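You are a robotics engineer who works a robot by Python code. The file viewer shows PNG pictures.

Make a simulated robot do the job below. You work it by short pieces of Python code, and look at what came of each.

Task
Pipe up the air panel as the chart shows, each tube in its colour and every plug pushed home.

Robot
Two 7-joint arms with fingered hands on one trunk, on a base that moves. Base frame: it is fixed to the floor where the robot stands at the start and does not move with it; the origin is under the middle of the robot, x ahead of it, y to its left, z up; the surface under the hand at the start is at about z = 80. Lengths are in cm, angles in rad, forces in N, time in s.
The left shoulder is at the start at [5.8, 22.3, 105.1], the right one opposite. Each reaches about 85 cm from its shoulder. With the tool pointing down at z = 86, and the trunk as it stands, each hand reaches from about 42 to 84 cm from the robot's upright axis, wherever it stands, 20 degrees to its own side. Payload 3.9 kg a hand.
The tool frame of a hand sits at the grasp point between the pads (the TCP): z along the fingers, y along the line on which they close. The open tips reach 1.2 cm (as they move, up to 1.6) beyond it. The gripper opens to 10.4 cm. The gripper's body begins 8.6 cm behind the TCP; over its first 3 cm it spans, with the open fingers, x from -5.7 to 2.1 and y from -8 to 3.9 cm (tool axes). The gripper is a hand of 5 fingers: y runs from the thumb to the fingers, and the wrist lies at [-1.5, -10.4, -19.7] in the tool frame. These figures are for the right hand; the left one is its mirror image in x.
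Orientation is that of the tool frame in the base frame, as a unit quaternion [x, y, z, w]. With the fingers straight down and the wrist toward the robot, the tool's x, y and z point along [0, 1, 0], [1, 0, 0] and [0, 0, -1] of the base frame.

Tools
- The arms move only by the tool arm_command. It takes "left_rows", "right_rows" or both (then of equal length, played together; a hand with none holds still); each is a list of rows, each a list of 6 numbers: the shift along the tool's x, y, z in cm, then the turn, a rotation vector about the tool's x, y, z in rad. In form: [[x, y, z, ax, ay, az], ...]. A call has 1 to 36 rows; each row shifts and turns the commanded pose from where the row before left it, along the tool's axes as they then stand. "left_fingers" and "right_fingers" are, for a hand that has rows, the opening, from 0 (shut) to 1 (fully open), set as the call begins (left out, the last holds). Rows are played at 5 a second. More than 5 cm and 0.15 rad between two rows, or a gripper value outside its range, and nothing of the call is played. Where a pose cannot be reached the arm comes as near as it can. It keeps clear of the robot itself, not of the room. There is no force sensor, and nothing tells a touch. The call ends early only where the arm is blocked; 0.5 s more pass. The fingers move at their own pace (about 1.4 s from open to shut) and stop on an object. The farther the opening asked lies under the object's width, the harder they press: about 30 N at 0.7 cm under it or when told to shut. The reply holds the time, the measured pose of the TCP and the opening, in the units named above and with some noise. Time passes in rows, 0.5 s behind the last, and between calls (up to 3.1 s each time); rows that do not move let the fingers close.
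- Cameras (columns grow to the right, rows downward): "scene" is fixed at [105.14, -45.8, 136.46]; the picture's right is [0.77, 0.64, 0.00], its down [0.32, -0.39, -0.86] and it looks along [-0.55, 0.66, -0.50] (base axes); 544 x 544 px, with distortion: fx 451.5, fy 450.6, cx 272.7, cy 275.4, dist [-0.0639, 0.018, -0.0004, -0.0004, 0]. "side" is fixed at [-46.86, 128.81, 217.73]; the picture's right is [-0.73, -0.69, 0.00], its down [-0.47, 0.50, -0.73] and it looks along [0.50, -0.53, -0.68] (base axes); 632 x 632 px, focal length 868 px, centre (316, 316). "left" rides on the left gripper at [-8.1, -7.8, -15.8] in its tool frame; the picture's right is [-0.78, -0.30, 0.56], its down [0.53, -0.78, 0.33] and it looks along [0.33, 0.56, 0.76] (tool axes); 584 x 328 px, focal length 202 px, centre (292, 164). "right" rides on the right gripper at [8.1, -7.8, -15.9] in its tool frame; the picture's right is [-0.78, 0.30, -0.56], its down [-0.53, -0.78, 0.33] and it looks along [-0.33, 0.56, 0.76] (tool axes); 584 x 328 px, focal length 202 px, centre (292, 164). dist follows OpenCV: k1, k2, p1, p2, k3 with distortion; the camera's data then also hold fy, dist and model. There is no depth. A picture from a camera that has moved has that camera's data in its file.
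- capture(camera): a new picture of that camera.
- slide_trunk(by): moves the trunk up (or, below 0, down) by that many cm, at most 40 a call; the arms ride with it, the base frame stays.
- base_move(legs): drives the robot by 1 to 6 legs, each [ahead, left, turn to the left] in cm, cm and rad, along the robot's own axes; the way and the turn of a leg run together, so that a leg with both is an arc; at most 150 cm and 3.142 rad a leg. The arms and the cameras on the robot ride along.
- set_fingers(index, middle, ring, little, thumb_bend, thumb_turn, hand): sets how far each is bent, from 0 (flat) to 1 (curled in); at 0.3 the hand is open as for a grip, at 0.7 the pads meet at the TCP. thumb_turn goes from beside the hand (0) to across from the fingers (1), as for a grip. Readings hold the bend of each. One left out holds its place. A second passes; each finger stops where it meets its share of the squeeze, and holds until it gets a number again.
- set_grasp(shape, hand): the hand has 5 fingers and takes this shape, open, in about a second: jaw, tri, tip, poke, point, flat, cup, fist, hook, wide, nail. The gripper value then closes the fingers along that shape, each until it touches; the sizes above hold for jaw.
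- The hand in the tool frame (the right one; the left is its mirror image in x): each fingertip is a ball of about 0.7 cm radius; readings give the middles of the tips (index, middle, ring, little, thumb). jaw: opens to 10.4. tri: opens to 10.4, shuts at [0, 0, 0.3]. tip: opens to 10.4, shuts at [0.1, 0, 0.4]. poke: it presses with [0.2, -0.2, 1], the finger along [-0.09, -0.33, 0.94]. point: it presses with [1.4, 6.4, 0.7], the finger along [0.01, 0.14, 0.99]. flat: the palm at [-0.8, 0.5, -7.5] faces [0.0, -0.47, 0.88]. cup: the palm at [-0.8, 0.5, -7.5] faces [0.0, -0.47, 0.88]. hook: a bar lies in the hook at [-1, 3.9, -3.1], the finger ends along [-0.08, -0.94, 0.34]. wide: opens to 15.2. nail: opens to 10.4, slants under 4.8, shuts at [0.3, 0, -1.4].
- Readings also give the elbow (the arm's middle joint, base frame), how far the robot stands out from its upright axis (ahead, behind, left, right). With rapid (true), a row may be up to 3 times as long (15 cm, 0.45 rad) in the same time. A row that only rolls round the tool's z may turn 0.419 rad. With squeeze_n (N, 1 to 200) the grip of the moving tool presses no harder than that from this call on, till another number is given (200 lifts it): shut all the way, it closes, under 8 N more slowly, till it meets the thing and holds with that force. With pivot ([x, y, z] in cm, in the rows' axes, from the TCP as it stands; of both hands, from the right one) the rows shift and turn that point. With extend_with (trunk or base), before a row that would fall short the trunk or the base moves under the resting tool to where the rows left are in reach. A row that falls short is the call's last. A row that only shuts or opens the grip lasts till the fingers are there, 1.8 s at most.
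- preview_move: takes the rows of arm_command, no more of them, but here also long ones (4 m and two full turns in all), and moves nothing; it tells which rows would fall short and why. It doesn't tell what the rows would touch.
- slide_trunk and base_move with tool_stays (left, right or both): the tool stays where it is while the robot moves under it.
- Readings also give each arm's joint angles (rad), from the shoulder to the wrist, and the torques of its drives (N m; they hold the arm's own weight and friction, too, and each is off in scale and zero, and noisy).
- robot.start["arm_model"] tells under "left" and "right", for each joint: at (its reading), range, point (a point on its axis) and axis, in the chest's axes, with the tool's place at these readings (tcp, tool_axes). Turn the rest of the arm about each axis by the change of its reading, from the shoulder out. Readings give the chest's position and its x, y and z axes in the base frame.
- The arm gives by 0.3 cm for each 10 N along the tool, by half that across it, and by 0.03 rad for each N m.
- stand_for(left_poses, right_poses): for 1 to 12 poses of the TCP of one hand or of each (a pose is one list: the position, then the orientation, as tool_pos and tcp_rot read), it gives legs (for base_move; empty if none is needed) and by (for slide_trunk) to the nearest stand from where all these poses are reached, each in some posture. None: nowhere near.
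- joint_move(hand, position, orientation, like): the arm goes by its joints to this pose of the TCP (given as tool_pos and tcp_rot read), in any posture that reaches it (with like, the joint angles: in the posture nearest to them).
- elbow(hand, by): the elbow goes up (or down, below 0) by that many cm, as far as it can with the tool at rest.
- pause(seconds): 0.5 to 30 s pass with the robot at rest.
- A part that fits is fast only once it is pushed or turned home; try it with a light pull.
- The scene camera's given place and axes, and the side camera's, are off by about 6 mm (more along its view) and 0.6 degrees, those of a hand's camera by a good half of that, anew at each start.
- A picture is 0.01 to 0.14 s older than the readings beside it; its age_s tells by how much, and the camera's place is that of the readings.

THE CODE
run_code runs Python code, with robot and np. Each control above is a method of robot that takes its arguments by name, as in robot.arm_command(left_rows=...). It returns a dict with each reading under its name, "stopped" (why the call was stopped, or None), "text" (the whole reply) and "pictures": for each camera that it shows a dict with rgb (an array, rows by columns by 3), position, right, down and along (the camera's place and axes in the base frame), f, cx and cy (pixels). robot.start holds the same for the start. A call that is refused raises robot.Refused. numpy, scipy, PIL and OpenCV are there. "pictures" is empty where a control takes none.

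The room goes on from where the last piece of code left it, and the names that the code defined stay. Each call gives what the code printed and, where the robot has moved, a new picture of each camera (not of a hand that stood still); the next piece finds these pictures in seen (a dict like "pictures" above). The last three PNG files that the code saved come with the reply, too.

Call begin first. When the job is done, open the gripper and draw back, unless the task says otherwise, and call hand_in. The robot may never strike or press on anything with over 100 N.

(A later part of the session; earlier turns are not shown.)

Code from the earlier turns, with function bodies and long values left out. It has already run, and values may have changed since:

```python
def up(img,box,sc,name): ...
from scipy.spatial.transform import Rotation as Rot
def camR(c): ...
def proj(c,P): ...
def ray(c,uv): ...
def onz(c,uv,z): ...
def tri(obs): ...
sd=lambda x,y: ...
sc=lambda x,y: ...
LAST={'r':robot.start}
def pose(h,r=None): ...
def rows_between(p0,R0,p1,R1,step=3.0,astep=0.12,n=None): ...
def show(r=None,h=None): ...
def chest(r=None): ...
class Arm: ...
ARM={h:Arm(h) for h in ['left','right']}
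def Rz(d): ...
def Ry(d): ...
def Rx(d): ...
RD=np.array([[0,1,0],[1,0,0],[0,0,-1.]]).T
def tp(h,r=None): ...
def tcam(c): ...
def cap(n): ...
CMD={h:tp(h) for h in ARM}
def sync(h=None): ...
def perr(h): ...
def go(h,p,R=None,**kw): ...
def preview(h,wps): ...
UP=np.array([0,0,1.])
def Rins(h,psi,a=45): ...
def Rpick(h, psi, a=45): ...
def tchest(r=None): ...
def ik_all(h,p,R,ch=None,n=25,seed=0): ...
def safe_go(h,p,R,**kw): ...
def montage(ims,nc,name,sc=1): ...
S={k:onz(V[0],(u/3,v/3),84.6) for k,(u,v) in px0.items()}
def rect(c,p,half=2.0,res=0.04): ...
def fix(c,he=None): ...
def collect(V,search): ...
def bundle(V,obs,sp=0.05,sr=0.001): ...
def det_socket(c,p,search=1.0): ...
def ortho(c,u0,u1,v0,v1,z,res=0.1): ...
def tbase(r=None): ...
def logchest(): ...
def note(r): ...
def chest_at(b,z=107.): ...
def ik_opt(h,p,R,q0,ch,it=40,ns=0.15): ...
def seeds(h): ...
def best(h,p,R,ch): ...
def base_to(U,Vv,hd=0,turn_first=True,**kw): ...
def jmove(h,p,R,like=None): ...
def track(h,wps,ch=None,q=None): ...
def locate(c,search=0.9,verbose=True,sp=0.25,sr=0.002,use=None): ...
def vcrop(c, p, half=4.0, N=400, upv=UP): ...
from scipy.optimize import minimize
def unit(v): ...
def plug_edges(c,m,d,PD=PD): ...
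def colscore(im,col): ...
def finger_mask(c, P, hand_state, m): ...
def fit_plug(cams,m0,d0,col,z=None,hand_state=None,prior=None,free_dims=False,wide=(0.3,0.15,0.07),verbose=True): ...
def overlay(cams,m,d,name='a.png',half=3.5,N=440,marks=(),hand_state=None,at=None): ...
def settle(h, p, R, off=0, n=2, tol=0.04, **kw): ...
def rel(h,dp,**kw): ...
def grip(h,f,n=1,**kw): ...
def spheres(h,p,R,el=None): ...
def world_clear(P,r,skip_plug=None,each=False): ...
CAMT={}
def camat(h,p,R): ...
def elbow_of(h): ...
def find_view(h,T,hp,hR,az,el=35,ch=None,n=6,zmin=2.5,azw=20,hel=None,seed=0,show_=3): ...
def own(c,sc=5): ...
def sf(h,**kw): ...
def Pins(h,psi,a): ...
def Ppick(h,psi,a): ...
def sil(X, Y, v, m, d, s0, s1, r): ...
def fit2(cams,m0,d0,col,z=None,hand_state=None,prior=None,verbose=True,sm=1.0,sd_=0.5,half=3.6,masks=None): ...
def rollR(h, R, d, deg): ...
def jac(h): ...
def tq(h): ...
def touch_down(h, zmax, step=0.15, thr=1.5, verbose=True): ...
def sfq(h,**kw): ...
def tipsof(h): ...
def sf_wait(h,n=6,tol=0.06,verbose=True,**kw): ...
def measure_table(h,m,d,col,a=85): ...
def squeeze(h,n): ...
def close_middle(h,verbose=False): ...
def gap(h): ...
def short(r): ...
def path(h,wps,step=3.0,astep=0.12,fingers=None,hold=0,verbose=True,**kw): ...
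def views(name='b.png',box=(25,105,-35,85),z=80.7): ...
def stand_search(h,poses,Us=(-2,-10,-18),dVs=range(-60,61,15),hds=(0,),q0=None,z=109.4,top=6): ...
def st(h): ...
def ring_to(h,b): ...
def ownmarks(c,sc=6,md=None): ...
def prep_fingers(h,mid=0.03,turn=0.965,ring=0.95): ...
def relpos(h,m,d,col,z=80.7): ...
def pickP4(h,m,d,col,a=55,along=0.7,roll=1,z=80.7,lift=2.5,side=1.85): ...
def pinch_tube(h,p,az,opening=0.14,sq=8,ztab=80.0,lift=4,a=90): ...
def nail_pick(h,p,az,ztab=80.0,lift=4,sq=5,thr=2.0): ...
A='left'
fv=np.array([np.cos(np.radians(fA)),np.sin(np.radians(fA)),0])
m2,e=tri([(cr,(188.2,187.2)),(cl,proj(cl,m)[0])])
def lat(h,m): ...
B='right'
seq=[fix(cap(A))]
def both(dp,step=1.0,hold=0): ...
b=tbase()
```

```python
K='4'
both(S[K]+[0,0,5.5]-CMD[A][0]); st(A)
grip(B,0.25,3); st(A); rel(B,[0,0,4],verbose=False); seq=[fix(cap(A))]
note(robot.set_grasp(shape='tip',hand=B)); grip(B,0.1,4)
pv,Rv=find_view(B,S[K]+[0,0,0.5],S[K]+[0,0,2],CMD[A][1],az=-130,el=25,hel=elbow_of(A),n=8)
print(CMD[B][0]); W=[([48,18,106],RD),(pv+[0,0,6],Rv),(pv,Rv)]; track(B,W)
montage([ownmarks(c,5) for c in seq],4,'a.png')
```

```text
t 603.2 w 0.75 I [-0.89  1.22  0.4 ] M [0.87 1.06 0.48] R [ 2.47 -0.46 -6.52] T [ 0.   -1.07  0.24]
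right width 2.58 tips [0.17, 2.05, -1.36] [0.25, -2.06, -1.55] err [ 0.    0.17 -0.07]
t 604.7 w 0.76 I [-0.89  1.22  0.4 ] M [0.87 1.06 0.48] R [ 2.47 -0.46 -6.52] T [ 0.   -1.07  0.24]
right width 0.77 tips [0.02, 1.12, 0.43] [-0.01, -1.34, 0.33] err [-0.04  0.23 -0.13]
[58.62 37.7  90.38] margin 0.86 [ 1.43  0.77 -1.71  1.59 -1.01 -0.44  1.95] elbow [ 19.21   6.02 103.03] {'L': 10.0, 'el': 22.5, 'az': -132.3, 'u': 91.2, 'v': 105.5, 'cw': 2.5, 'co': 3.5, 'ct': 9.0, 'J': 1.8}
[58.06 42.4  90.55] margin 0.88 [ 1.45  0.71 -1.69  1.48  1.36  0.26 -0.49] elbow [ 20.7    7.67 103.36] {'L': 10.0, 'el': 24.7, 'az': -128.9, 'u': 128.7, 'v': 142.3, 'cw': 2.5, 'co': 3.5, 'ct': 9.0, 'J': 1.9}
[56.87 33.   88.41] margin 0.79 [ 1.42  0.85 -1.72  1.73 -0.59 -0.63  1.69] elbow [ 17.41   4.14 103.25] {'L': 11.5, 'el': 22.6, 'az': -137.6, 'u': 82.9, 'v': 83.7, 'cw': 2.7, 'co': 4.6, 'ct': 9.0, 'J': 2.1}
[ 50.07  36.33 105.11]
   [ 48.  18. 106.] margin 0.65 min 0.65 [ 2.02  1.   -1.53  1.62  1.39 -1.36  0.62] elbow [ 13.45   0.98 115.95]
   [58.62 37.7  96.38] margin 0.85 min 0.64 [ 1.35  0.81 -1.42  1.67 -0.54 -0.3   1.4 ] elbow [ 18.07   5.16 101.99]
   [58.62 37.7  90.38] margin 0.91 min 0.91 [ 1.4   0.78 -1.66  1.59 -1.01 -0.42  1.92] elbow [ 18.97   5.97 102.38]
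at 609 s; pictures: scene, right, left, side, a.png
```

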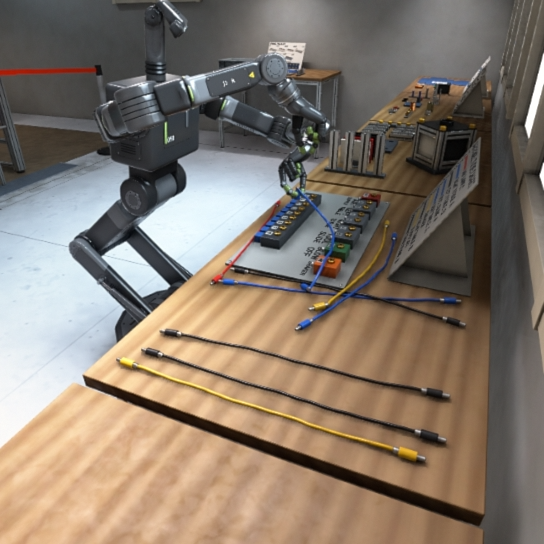

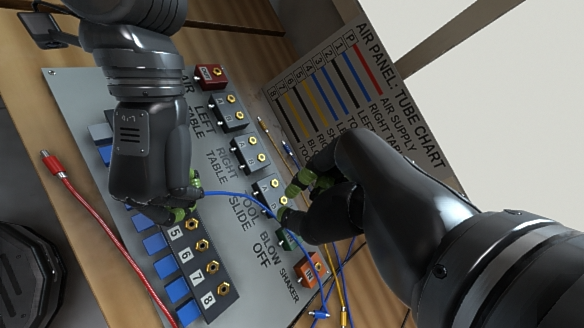

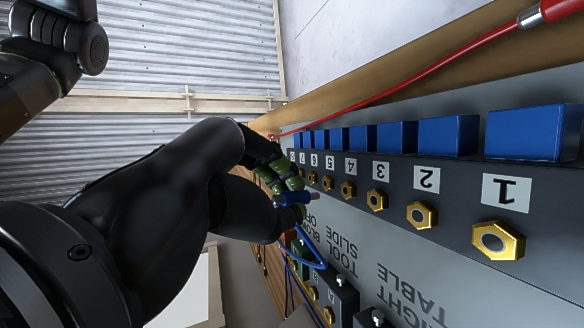

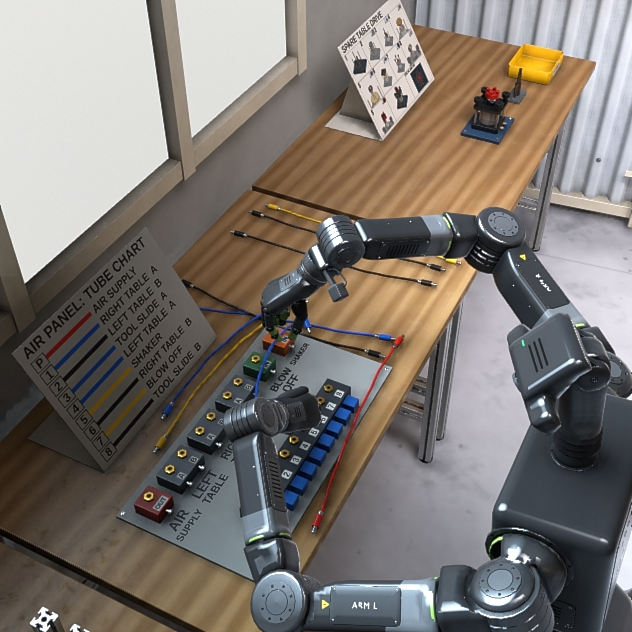

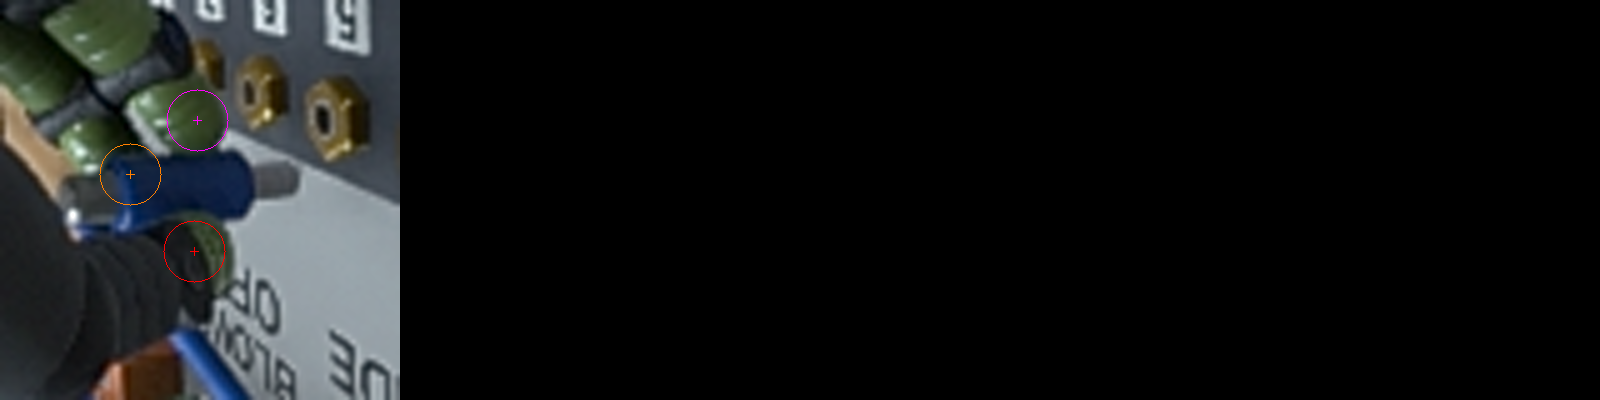

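```python
def boxd(P,r,boxes):
    return min([ (np.linalg.norm(np.maximum(np.maximum(np.array(b[0::2])-P,P-np.array(b[1::2])),0),axis=1)-r).min() for b in boxes]+[9])
def find_view(h,T,hp,hR,az,el=30,ch=None,n=8,zmin=2.5,azw=20,hel=None,seed=0,show_=3,boxes=(),L0=17,q0=None,comin=5):
    o='left' if h=='right' else 'right'; Po,ro=spheres(o,hp,hR,hel); T=np.array(T,float); ch=ch or tchest(); sg=1 if h=='right' else -1
    def mk(x): return T+x[:3]*10,Rot.from_rotvec(x[3:6]).as_matrix()@Rins(h,90*sg,0)
    def cost(x,det=False):
        p,R=mk(x); c=camat(h,p,R); v=c['position']-T; L=np.linalg.norm(v); q=(T-c['position'])@(R@CAMT[h][1])
        dep=max(q[2],1); u=292+sg*201.8*q[0]/dep; w=164+201.8*q[1]/dep; k=201.8/dep*4
        e=np.degrees(np.arcsin(v[2]/L)); a=(np.degrees(np.arctan2(v[1],v[0]))-az+180)%360-180
        P,r=spheres(h,p,R); cw=world_clear(P,r); co=(np.linalg.norm(P[:,None]-Po[None],axis=2)-r[:,None]-ro[None]).min(); ct=boxd(P,r,boxes)
        pen=max(0,k+5-u)+max(0,u-265+k)+max(0,k+5-w)+max(0,w-323+k)
        wr=P[20]; sh=ch[0]+ch[1]@np.array([3.85,-22.3*sg,0]); hd=R@np.array([0,.6,.8]); dsw=np.linalg.norm(wr-sh); lat=sg*((ch[1].T@(wr-sh))[1])
        J=((L-L0)/6)**2+((e-el)/10)**2+(a/azw)**2+(pen/10)**2+(max(0,zmin-cw)*2)**2+(max(0,comin-co)*1.5)**2+max(0,1-ct)**2+(max(0,dsw-56)/2)**2+(max(0,32-dsw)/3)**2+(max(0,lat-22)/4)**2+1.0*(1-hd@unit(wr-sh))**2+0.1*(x[3:6]**2).sum()
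        return dict(L=L,el=e,az=a+az,u=u,v=w,cw=cw,co=co,ct=ct,J=J) if det else J
    rng=np.random.default_rng(seed); out=[]
    for i in range(n):
        x0=np.r_[np.cos(np.radians(az))*1.5,np.sin(np.radians(az))*1.5,1,0,0,0]+rng.normal(0,0.6,6)
        x=minimize(cost,x0,method='BFGS',options=dict(maxiter=60,eps=1e-4)).x; p,R=mk(x)
        q,m,e=ik_opt(h,p,R,LAST['r'][h+'_joint angles'] if q0 is None else q0,ch); dd=cost(x,True); out.append((dd['J']+10*max(0,0.3-m)+max(0,92-e[2])/3,p,R,q,m,e,dd))
    out.sort(key=lambda t:t[0])
    for t in out[:show_]: print(t[1],'z',t[2][:,2],'margin',round(float(t[4]),2),t[3],'elbow',t[5],{k:round(float(v),1) for k,v in t[6].items()})
    return out[0][1],out[0][2]
def path_clear(h,wps,boxes=(),other=True):
    o='left' if h=='right' else 'right'; Po,ro=spheres(o,*CMD[o],elbow_of(o)); p0,R0=CMD[h]; q=np.array(LAST['r'][h+'_joint angles']); ch=tchest(); ok=True
    for p,R in wps:
        p=np.array(p,float); R=R0 if R is None else R; rv=Rot.from_matrix(R0.T@R).as_rotvec(); n=max(2,int(max(np.linalg.norm(p-p0)/4,np.linalg.norm(rv)/0.2))); M=[]
        for i in range(1,n+1):
            pi=p0+(p-p0)*i/n; Ri=R0@Rot.from_rotvec(rv*i/n).as_matrix(); q,mg,el=ik_opt(h,pi,Ri,q,ch,it=10); P,r=spheres(h,pi,Ri,el)
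            M.append([mg,world_clear(P,r),(np.linalg.norm(P[:,None]-Po[None],axis=2)-r[:,None]-ro[None]).min(),boxd(P,r,boxes)])
        M=np.min(M,0); print('  to',p,'joint margin/world/other/boxes',M,'q',q); p0,R0=p,R; ok&=M[0]>0.02 and M[1]>0 and M[2]>1
    return ok
LANE=[(46,66,5,50,80,94)]
pv,Rv=find_view(B,S[K]+[0,0,0.5],S[K]+[0,0,2],CMD[A][1],az=-135,el=25,hel=elbow_of(A),boxes=LANE)
W=[([46,18,106],RD),(pv+[-2,-6,6],Rv),(pv,Rv)]; print(path_clear(B,W,LANE)); print(preview(B,W)['text'])
```

```text
[52.96 33.57 96.89] z [ 0.92  0.03 -0.39] margin 0.58 [ 1.45  1.01 -1.6   1.94 -0.64 -0.48  1.25] elbow [ 13.93   0.96 104.96] {'L': 17.3, 'el': 25.3, 'az': -136.9, 'u': 76.2, 'v': 76.1, 'cw': 7.8, 'co': 6.5, 'ct': 1.0, 'J': 0.3}
[52.91 34.71 96.95] z [ 0.92  0.03 -0.39] margin 0.58 [ 1.46  0.99 -1.59  1.94 -0.51 -0.42  1.04] elbow [ 14.46   1.3  105.19] {'L': 17.4, 'el': 25.5, 'az': -136.3, 'u': 101.0, 'v': 72.1, 'cw': 7.9, 'co': 5.4, 'ct': 1.2, 'J': 0.3}
[42.87 21.66 86.16] z [ 0.54  0.02 -0.84] margin 0.29 [ 1.2   1.29 -1.5   2.22 -0.09 -0.91  1.61] elbow [  5.11  -3.27 104.47] {'L': 24.4, 'el': 24.9, 'az': -143.3, 'u': 58.4, 'v': 57.9, 'cw': 2.4, 'co': 15.9, 'ct': 0.9, 'J': 1.8}
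  to [ 46.  18. 106.] joint margin/world/other/boxes [ 0.63 19.45 11.44  9.  ] q [ 2.03  1.05 -1.52  1.7   1.4  -1.38  0.65]
  to [ 50.96  27.57 102.89] joint margin/world/other/boxes [ 0.42 14.07 12.27  6.98] q [ 1.28  1.19 -1.23  2.02 -0.18 -0.27  0.81]
  to [52.96 33.57 96.89] joint margin/world/other/boxes [0.53 7.81 4.39 0.98] q [ 1.36  1.   -1.5   1.94 -0.59 -0.45  1.16]
True
every row is in reach
right fingertips at the last pose, as now bent (base frame): [[41.7, 48.4, 97.2], [37.7, 45.2, 99.0], [37.8, 43.9, 100.3], [37.8, 42.9, 101.3], [41.6, 46.3, 95.9]]
at 609 s; pictures: scene, side
```

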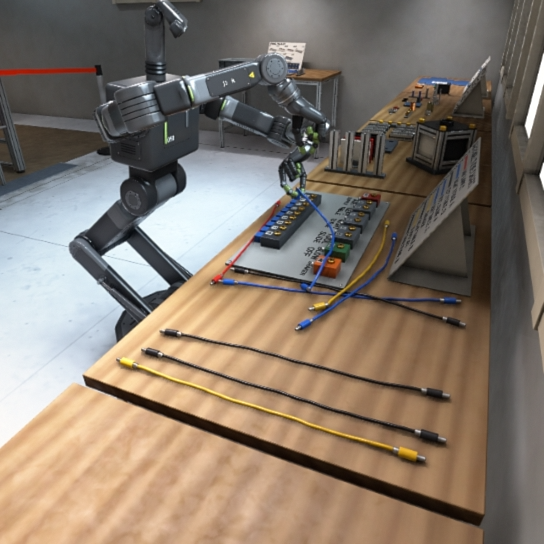

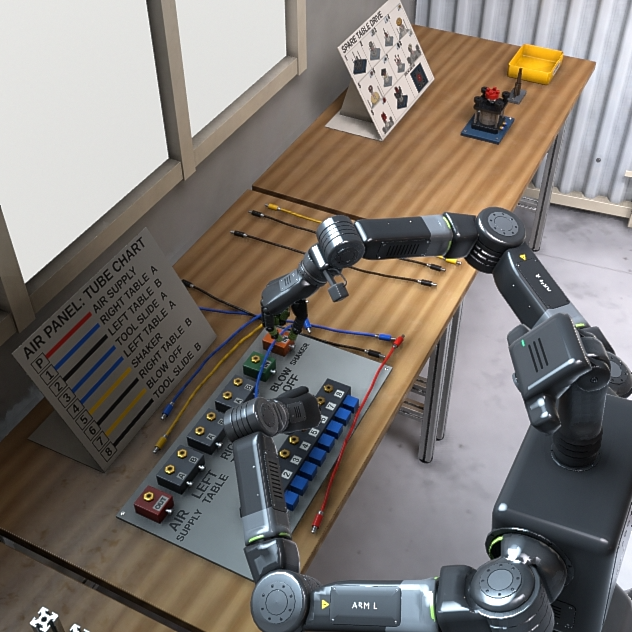

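```python
path(B,W,hold=1); rel(A,[0,0,-1.7],step=0.6,hold=1); st(A)
cl=locate(cap('left')); cr=locate(cap('right')); p,R=cl['tool_true']; hs=(cl['tool_true'],cl['tips'])
m0=p+R@np.array([0,0,0.3]); m,d=fit2([cl,cr],m0,[0,0,-1],'blue',hand_state=hs,sd_=0.15); print('tip-socket',m+d*2.6-S[K])
overlay([cl,cr],m,d,marks=[S[K]],at=S[K]+[0,0,2.8],half=4,N=560)
```

```text
right at [53.05 33.69 96.95] err [0.09 0.12 0.06] [ 0.18 -0.06 -0.1 ] w 0.76 q [ 1.32  1.   -1.42  1.95 -0.53 -0.44  1.08]
left at [45.23 43.01 88.36] err [ 0.05  0.06 -0.08] [0. 0. 0.] w 0.69 q [ 1.25  0.3  -1.02  1.4   1.69 -1.19 -1.72]
t 615.2 w 0.69 I [-0.89  1.22  0.4 ] M [0.87 1.06 0.48] R [ 2.47 -0.46 -6.52] T [ 0.17 -1.15  0.38]
left locate n 5 rms 0.05 true-read at tcp [-0.01 -0.01  0.08] rot [ 0.12  0.   -0.04]
right locate n 7 rms 0.07 true-read at tcp [0.03 0.03 0.15] rot [ 0.08 -0.06 -0.01]
plug m [45.09 42.85 88.37] d [0.089, -0.12, -0.989] az -53.5 rms 0.291
tip-socket [ 0.14 -0.4   1.15]
at 615 s; pictures: scene, right, left, side, a.png
```

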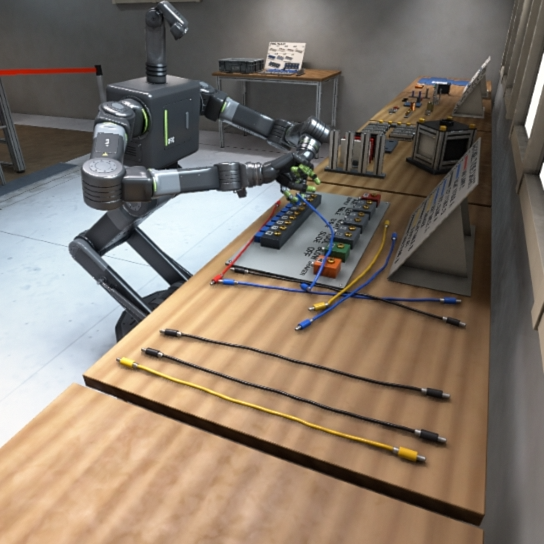

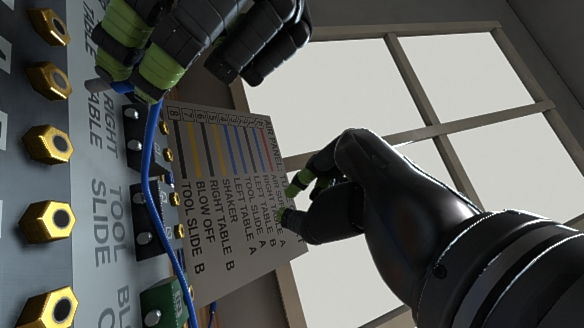

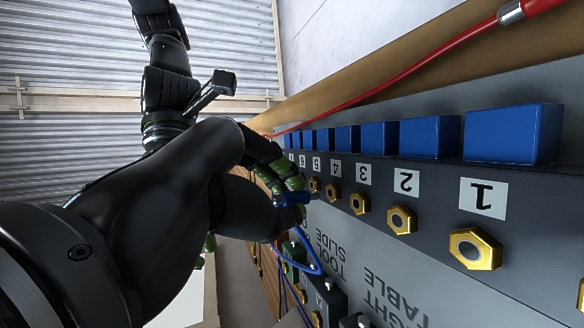

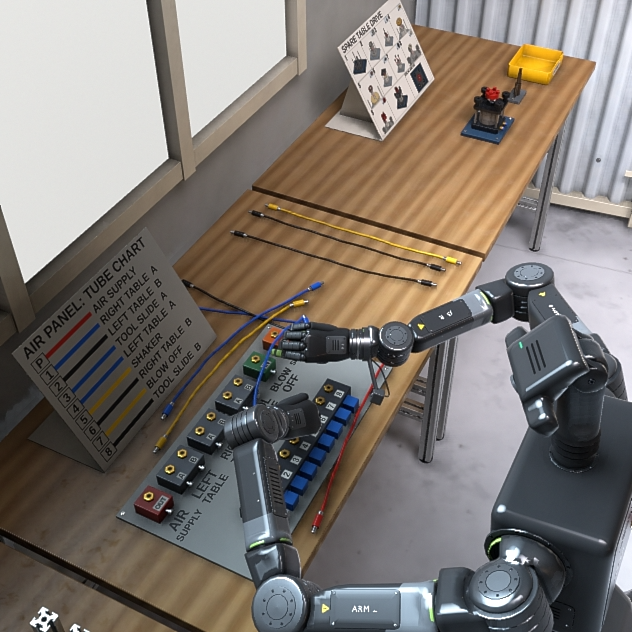

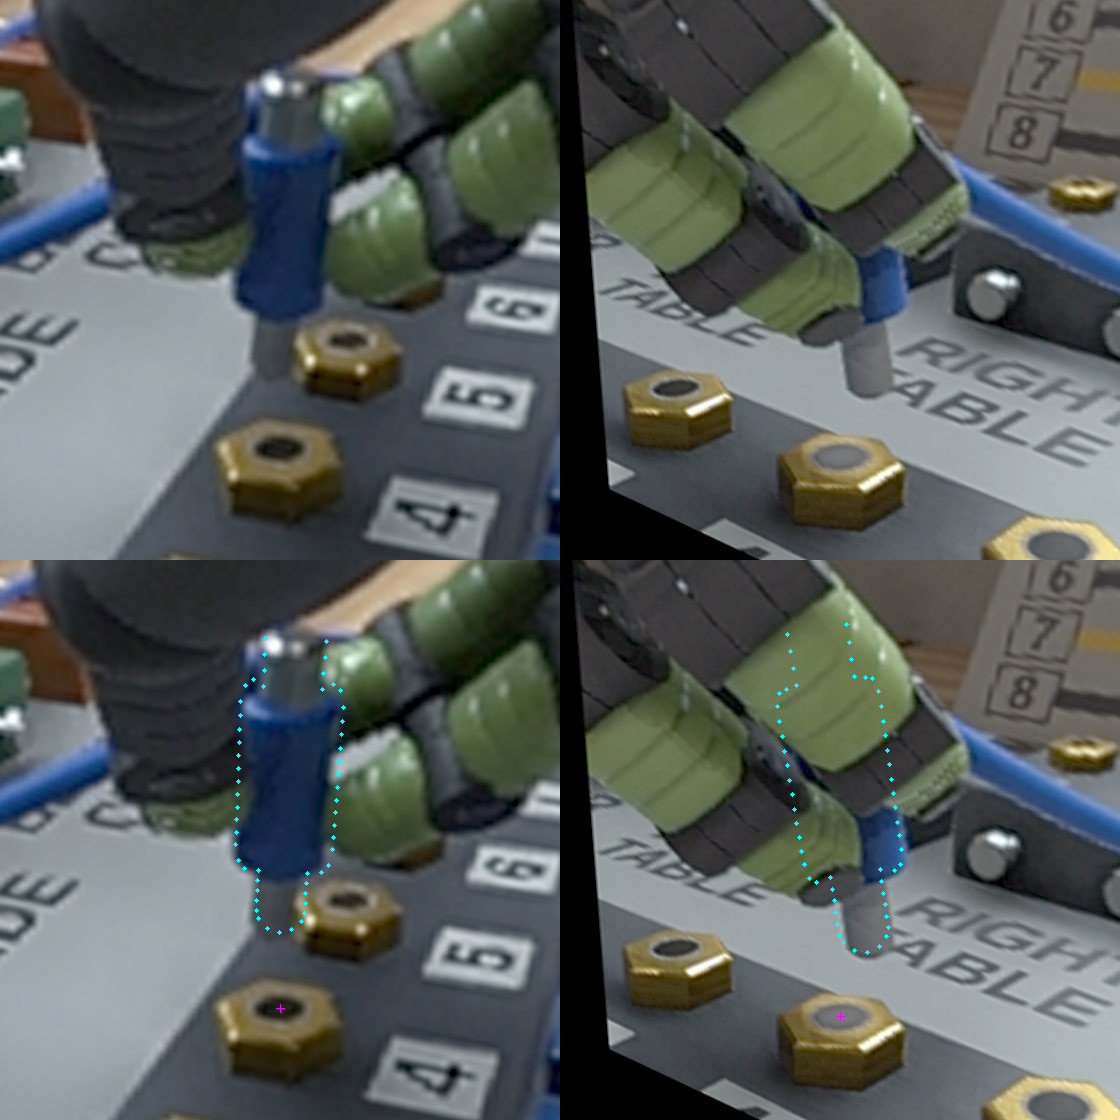

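```python
OV={}
def look(K,col,m0=None,d0=(0,0,-1),hold=None,half=3.2,dz=2.0,fit=True,name='a.png'):
    hold=hold or A; cams=[locate(cap(hh),verbose=False) for hh in (hold,'left' if hold=='right' else 'right')]; c=cams[0]; p,R=c['tool_true']; hs=(c['tool_true'],c['tips'])
    if m0 is None: m0=p+R@INH[0]; d0=R@INH[1]
    m,d=fit2(cams,m0,d0,col,hand_state=hs,sd_=0.05,sm=0.3) if fit else (m0,unit(d0))
    print('tip-socket',m+d*2.6-S[K],'offs',[c['off'] for c in cams])
    at=S[K]+[0,0,dz]; overlay(cams,m,d,marks=[S[K]],at=at,half=half,N=560,name=name)
    OV.update(v=[vcrop(c,at,half,560) for c in cams],cams=cams,tool=(p,R),m=m,d=d,K=K); return m,d
def manual(t1,u1,t2,u2):
    v1,v2=OV['v']; t2=(t2[0]-560,t2[1]); u2=(u2[0]-560,u2[1]); tip,e=tri([(v1,t1),(v2,t2)])
    n1=np.cross(ray(v1,t1),ray(v1,u1)); n2=np.cross(ray(v2,t2),ray(v2,u2)); d=unit(np.cross(n1,n2)); d=-d if d[2]>0 else d
    print('manual tip-socket',tip-S[OV['K']],'d',d.round(3).tolist(),'resid',e); OV.update(m=tip-2.6*d,d=d); return tip-2.6*d,d
def align(h,K,gap_,m=None,d=None,rot=1.0,step=0.4):
    global INH
    m=OV['m'] if m is None else m; d=OV['d'] if d is None else d; p,R=OV['tool']; INH=(R.T@(m-p),R.T@d)
    ax=np.cross(d,-UP); Q=Rot.from_rotvec(ax/max(np.linalg.norm(ax),1e-9)*np.arcsin(np.linalg.norm(ax))*rot).as_matrix()
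    tip=m+2.6*d; pn=S[K]+[0,0,gap_]+Q@(p-tip)
    return go(h,CMD[h][0]+pn-p,Q@CMD[h][1],step=step,astep=0.04,hold=1,verbose=False)
OV.update(v=[vcrop(c,S[K]+[0,0,2.8],4,560) for c in (cl,cr)],tool=cl['tool_true'],K=K)
manual((272,373),(292,150),(872,389),(850,215))
align(A,K,0.45); st(A); look(K,'blue')
```

```text
manual tip-socket [ 0.27 -0.37  1.1 ] d [0.105, -0.071, -0.992] resid [array([-1.1, -1.9]), array([-1.3,  1.8])]
t 616.4 w 0.69 I [-0.89  1.22  0.4 ] M [0.87 1.06 0.48] R [ 2.47 -0.46 -6.52] T [ 0.17 -1.15  0.38]
plug m [45.11 43.04 87.76] d [0.005, -0.021, -1.0] az -77.9 rms 0.249
tip-socket [-0.06  0.04  0.51] offs [array([ 0.02, -0.02,  0.18]), array([0.04, 0.01, 0.15])]
at 616 s; pictures: scene, left, side, a.png
```

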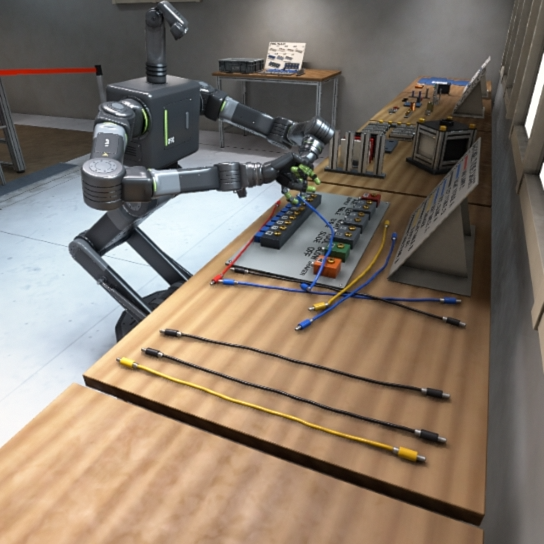

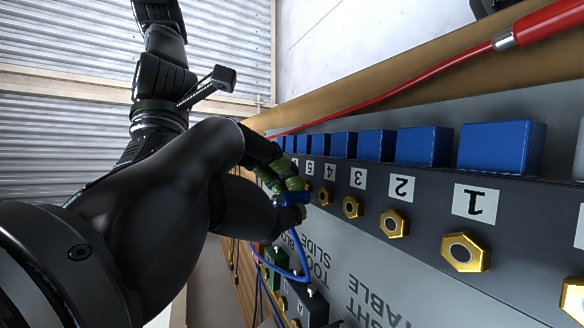

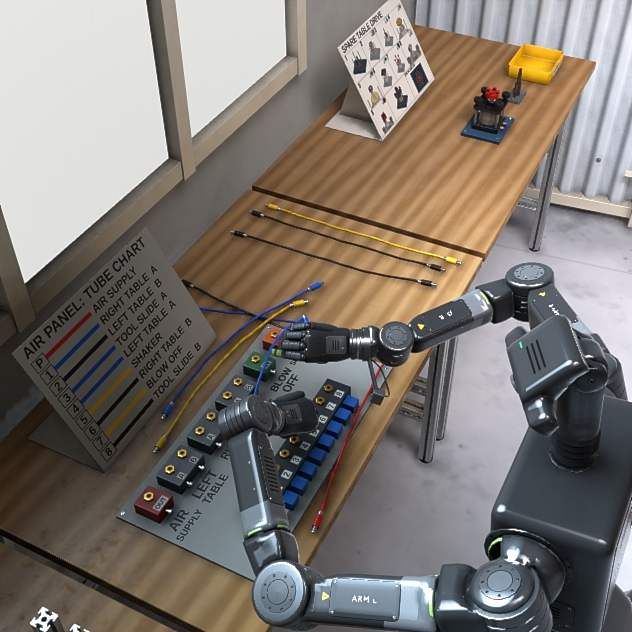

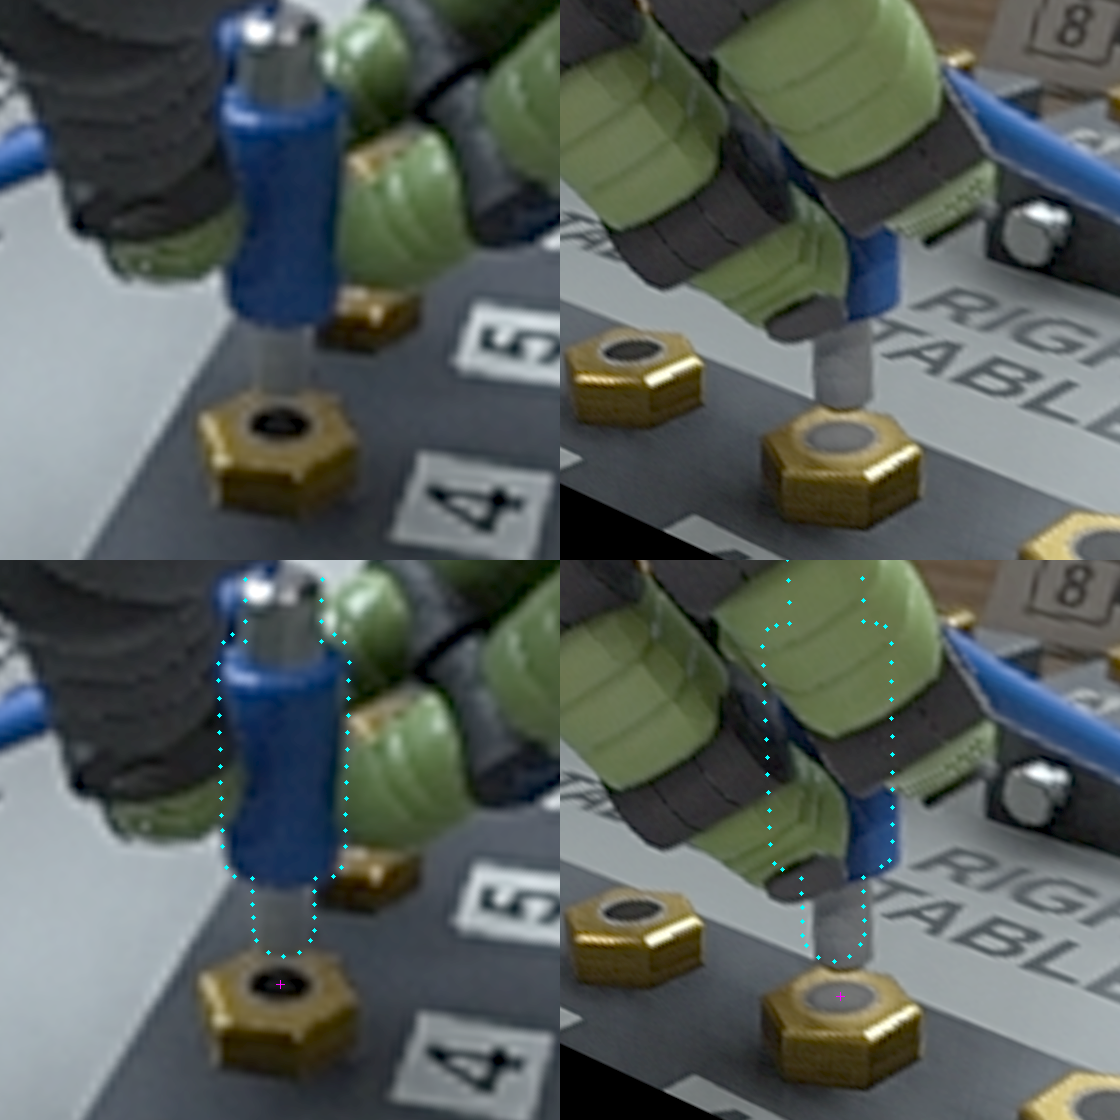

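```python
def force(h,t0):
    J=jac(h); w=np.array([0.15,0.15,0.25,0.4,1,1,1]); Jz=J[:,2]
    return -((tq(h)-t0)*w)@(Jz*w)/((Jz*w)@(Jz*w))
def pair(K,hold,half=2.6,dz=1.5,N=300):
    return [vcrop(locate(cap(hh),verbose=False),S[K]+[0,0,dz],half,N)['rgb'] for hh in (hold,'left' if hold=='right' else 'right')]
def push(h,K,n,step=0.2,Fmax=8,t0=None,every=2):
    global T0
    ims=[]
    for i in range(n):
        rel(h,[0,0,-step],verbose=False)
        if i==0 and t0 is None: T0=tq(h)
        F=force(h,T0); t=tipsof(h); print('cmd',round(CMD[h][0][2]-S[K][2],2),'tcp',tp(h)[0]-S[K],'F',round(F,1),'I',t[0],'M',t[1],'T',t[4])
        if i%every==every-1 or F>Fmax or i==n-1: ims.append(np.vstack(pair(K,h)))
        if F>Fmax: break
    montage(ims,len(ims),'a.png')
push(A,K,9,Fmax=6)
```

```text
cmd 2.99 tcp [0.06 0.22 3.04] F 0.0 I [-0.89  1.22  0.4 ] M [0.87 1.06 0.48] T [ 0.17 -1.15  0.38]
cmd 2.79 tcp [0.01 0.09 2.83] F 0.1 I [-0.89  1.22  0.4 ] M [0.87 1.06 0.48] T [ 0.17 -1.15  0.38]
cmd 2.59 tcp [-0.02  0.17  2.56] F 0.3 I [-0.89  1.22  0.4 ] M [0.87 1.06 0.48] T [ 0.17 -1.15  0.38]
cmd 2.39 tcp [0.1  0.29 2.39] F 1.7 I [-0.89  1.22  0.4 ] M [0.87 1.06 0.48] T [ 0.17 -1.15  0.38]
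cmd 2.19 tcp [-0.06  0.12  2.41] F 2.6 I [-0.89  1.22  0.4 ] M [0.87 1.06 0.48] T [ 0.27 -1.13  0.32]
cmd 1.99 tcp [-0.11  0.16  2.34] F 4.4 I [-0.96  1.12  0.45] M [0.87 1.06 0.48] T [ 0.15 -1.14  0.31]
cmd 1.79 tcp [0.01 0.23 2.03] F 4.6 I [-0.96  1.12  0.45] M [0.87 1.06 0.48] T [ 0.15 -1.14  0.31]
cmd 1.59 tcp [-0.04  0.07  1.92] F 6.1 I [-0.96  1.12  0.45] M [0.99 0.89 0.38] T [ 0.2  -1.01  0.24]
at 621 s; pictures: scene, left, side, a.png
```

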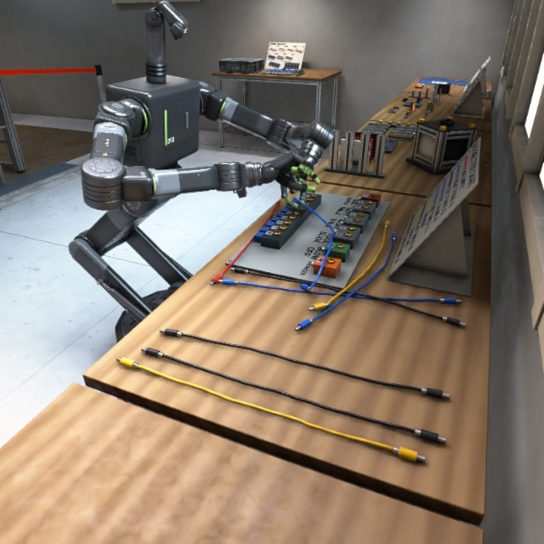

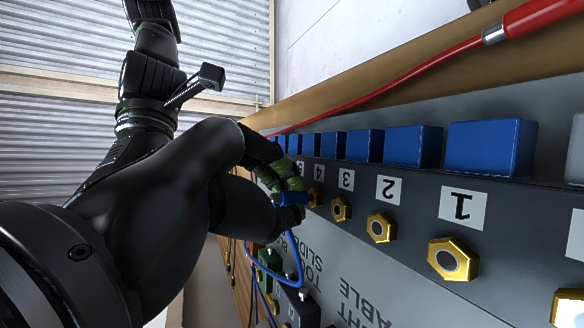

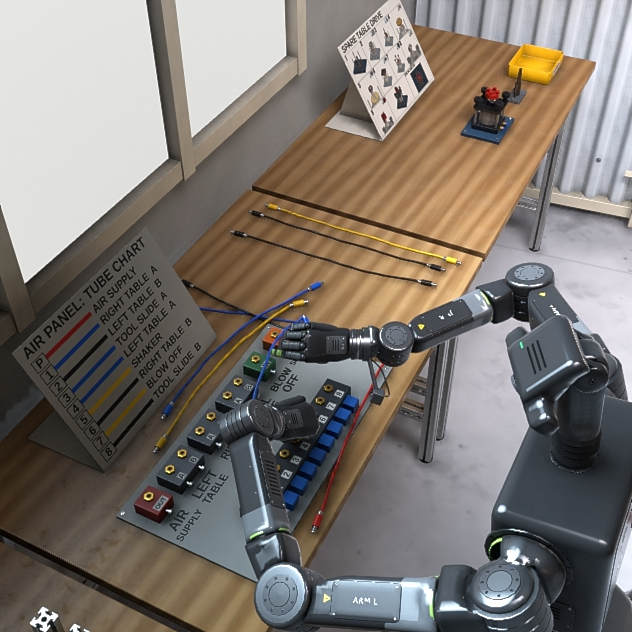

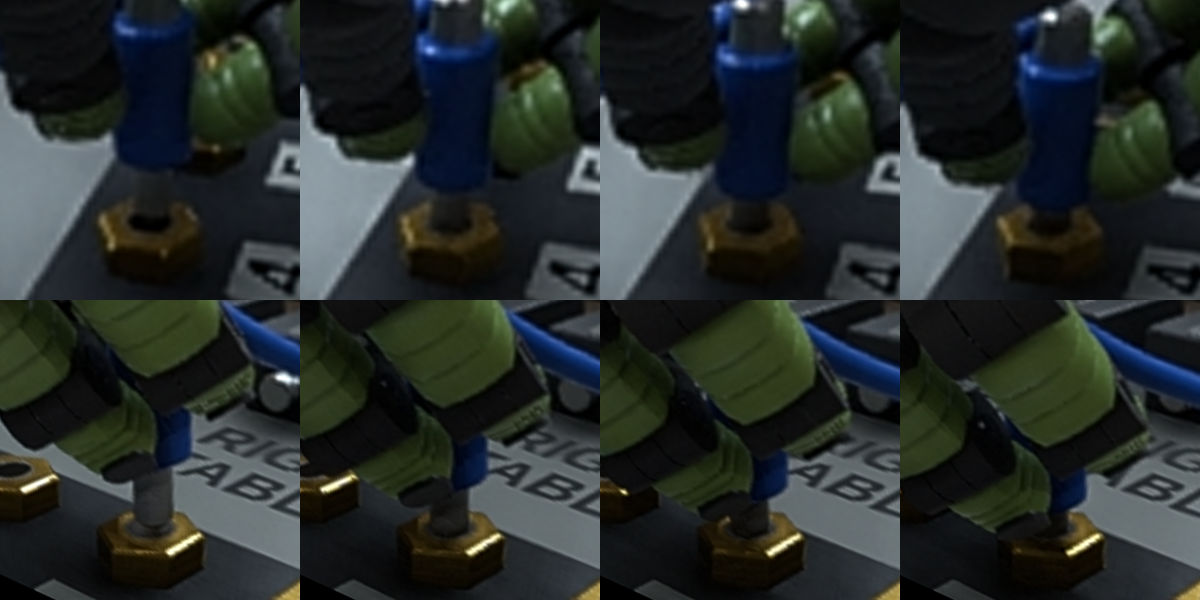

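```python
def bright(im): g=np.clip(110/max(im.mean(),1),1,3); return (255*(im/255.)**(1/g**0.7)).astype(np.uint8)
def pair(K,hold,half=2.6,dz=1.5,N=300):
    return [bright(vcrop(locate(cap(hh),verbose=False),S[K]+[0,0,dz],half,N)['rgb']) for hh in (hold,'left' if hold=='right' else 'right')]
grip(A,0.0,2,squeeze_n=12); st(A)
push(A,K,5,step=0.15,Fmax=13,t0=T0,every=1)
```

```text
left width 0.79 tips [-0.93, 1.12, 0.39] [0.19, -1.02, 0.3] err [-0.02 -0.08  0.28]
t 621.5 w 0.79 I [-0.93  1.12  0.39] M [0.87 0.88 0.3 ] R [ 2.47 -0.46 -6.52] T [ 0.19 -1.02  0.3 ]
cmd 1.44 tcp [0.12 0.11 1.88] F 7.3 I [-0.93  1.12  0.39] M [0.87 0.88 0.3 ] T [ 0.19 -1.02  0.3 ]
cmd 1.29 tcp [0.11 0.08 1.83] F 9.0 I [-0.93  1.12  0.39] M [0.87 0.88 0.3 ] T [ 0.19 -1.02  0.3 ]
cmd 1.14 tcp [0.13 0.12 1.66] F 10.4 I [-0.93  1.12  0.39] M [0.87 0.88 0.3 ] T [ 0.19 -1.02  0.3 ]
left at [45.29 43.04 86.26] err [ 0.1  -0.08  0.63] [-0.28 -0.33  0.05] w 0.7 q [ 1.27  0.25 -1.04  1.28  1.71 -1.26 -1.71]
cmd 0.99 tcp [0.12 0.1  1.62] F 10.9 I [-0.93  1.12  0.39] M [0.93 0.79 0.26] T [ 0.19 -1.02  0.3 ]
left at [45.26 42.99 86.26] err [ 0.06 -0.13  0.78] [-0.39 -0.52  0.07] w 0.79 q [ 1.26  0.25 -1.04  1.28  1.7  -1.26 -1.71]
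cmd 0.84 tcp [0.08 0.05 1.62] F 13.3 I [-0.9   1.05  0.37] M [0.93 0.79 0.26] T [ 0.18 -1.05  0.33]
at 624 s; pictures: scene, left, side, a.png
```

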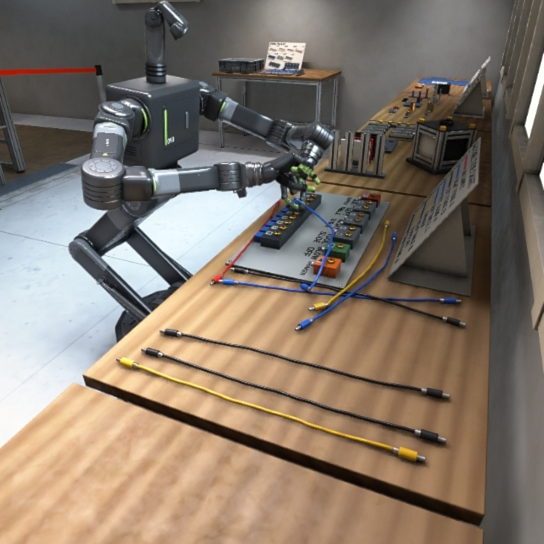

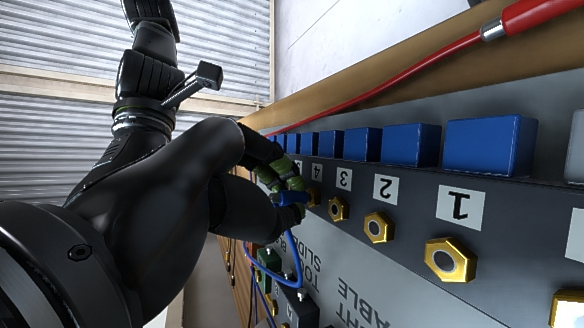

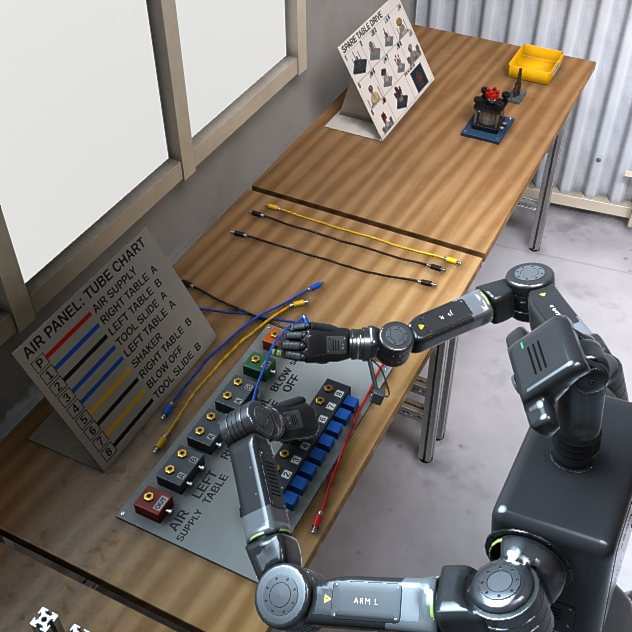

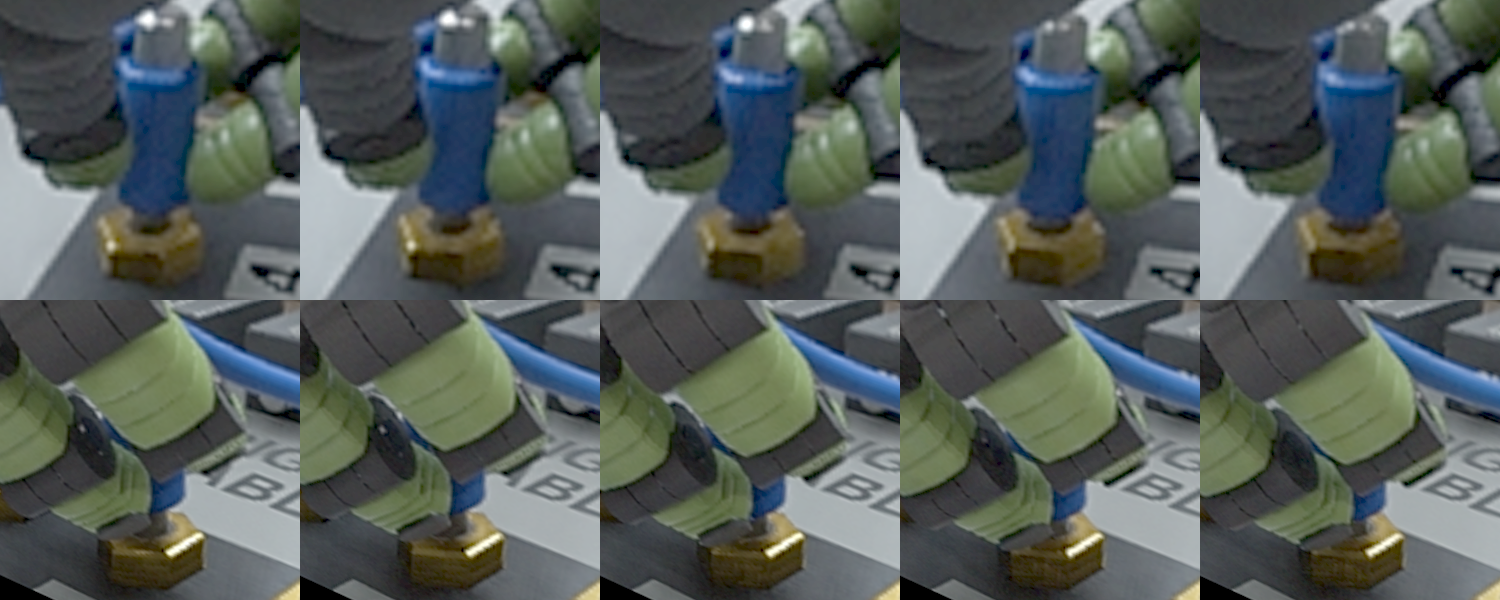

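```python
rel(A,[0.14,0.05,0],verbose=False); grip(A,0.0,2,squeeze_n=20); st(A)
push(A,K,5,step=0.15,Fmax=22,t0=T0,every=1)
```

```text
left at [45.3  43.02 86.23] err [-0.04 -0.15  0.75] [-0.4  -0.39 -0.08] w 0.79 q [ 1.26  0.25 -1.04  1.28  1.71 -1.26 -1.72]
left width 0.73 tips [-0.85, 1.12, 0.25] [0.12, -1.06, 0.17] err [-0.09 -0.16  0.66]
t 625.0 w 0.73 I [-0.85  1.12  0.25] M [0.93 0.79 0.26] R [ 2.47 -0.46 -6.52] T [ 0.12 -1.06  0.17]
left at [45.24 43.04 86.09] err [-0.1  -0.13  0.76] [-0.4  -0.39 -0.08] w 0.68 q [ 1.26  0.25 -1.04  1.28  1.71 -1.26 -1.72]
cmd 0.69 tcp [0.06 0.09 1.45] F 14.3 I [-0.78  1.08  0.32] M [0.93 0.79 0.26] T [ 0.09 -0.92  0.13]
left at [45.27 43.1  86.14] err [-0.07 -0.07  0.96] [-0.4  -0.39 -0.08] w 0.68 q [ 1.26  0.25 -1.04  1.28  1.71 -1.26 -1.72]
cmd 0.54 tcp [0.09 0.16 1.5 ] F 15.1 I [-0.78  1.08  0.32] M [0.93 0.79 0.26] T [ 0.06 -1.06  0.21]
left at [45.33 43.07 85.75] err [-0.   -0.1   0.72] [-0.33 -0.14  0.15] w 0.68 q [ 1.26  0.25 -1.04  1.27  1.7  -1.26 -1.72]
cmd 0.39 tcp [0.16 0.13 1.11] F 12.5 I [-0.78  1.08  0.32] M [0.93 0.79 0.26] T [ 0.06 -1.06  0.21]
left at [45.33 43.07 85.74] err [-0.   -0.1   0.86] [-0.43 -0.37  0.03] w 0.68 q [ 1.26  0.25 -1.04  1.27  1.7  -1.26 -1.72]
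cmd 0.24 tcp [0.16 0.13 1.09] F 12.0 I [-0.78  1.08  0.32] M [0.93 0.79 0.26] T [ 0.06 -1.06  0.21]
left at [45.33 43.06 85.71] err [-0.01 -0.1   0.98] [-0.48 -0.47  0.04] w 0.68 q [ 1.26  0.25 -1.04  1.27  1.7  -1.26 -1.73]
cmd 0.09 tcp [0.15 0.12 1.06] F 16.4 I [-0.78  1.08  0.32] M [0.93 0.79 0.26] T [ 0.06 -1.06  0.21]
at 627 s; pictures: scene, left, side, a.png
```

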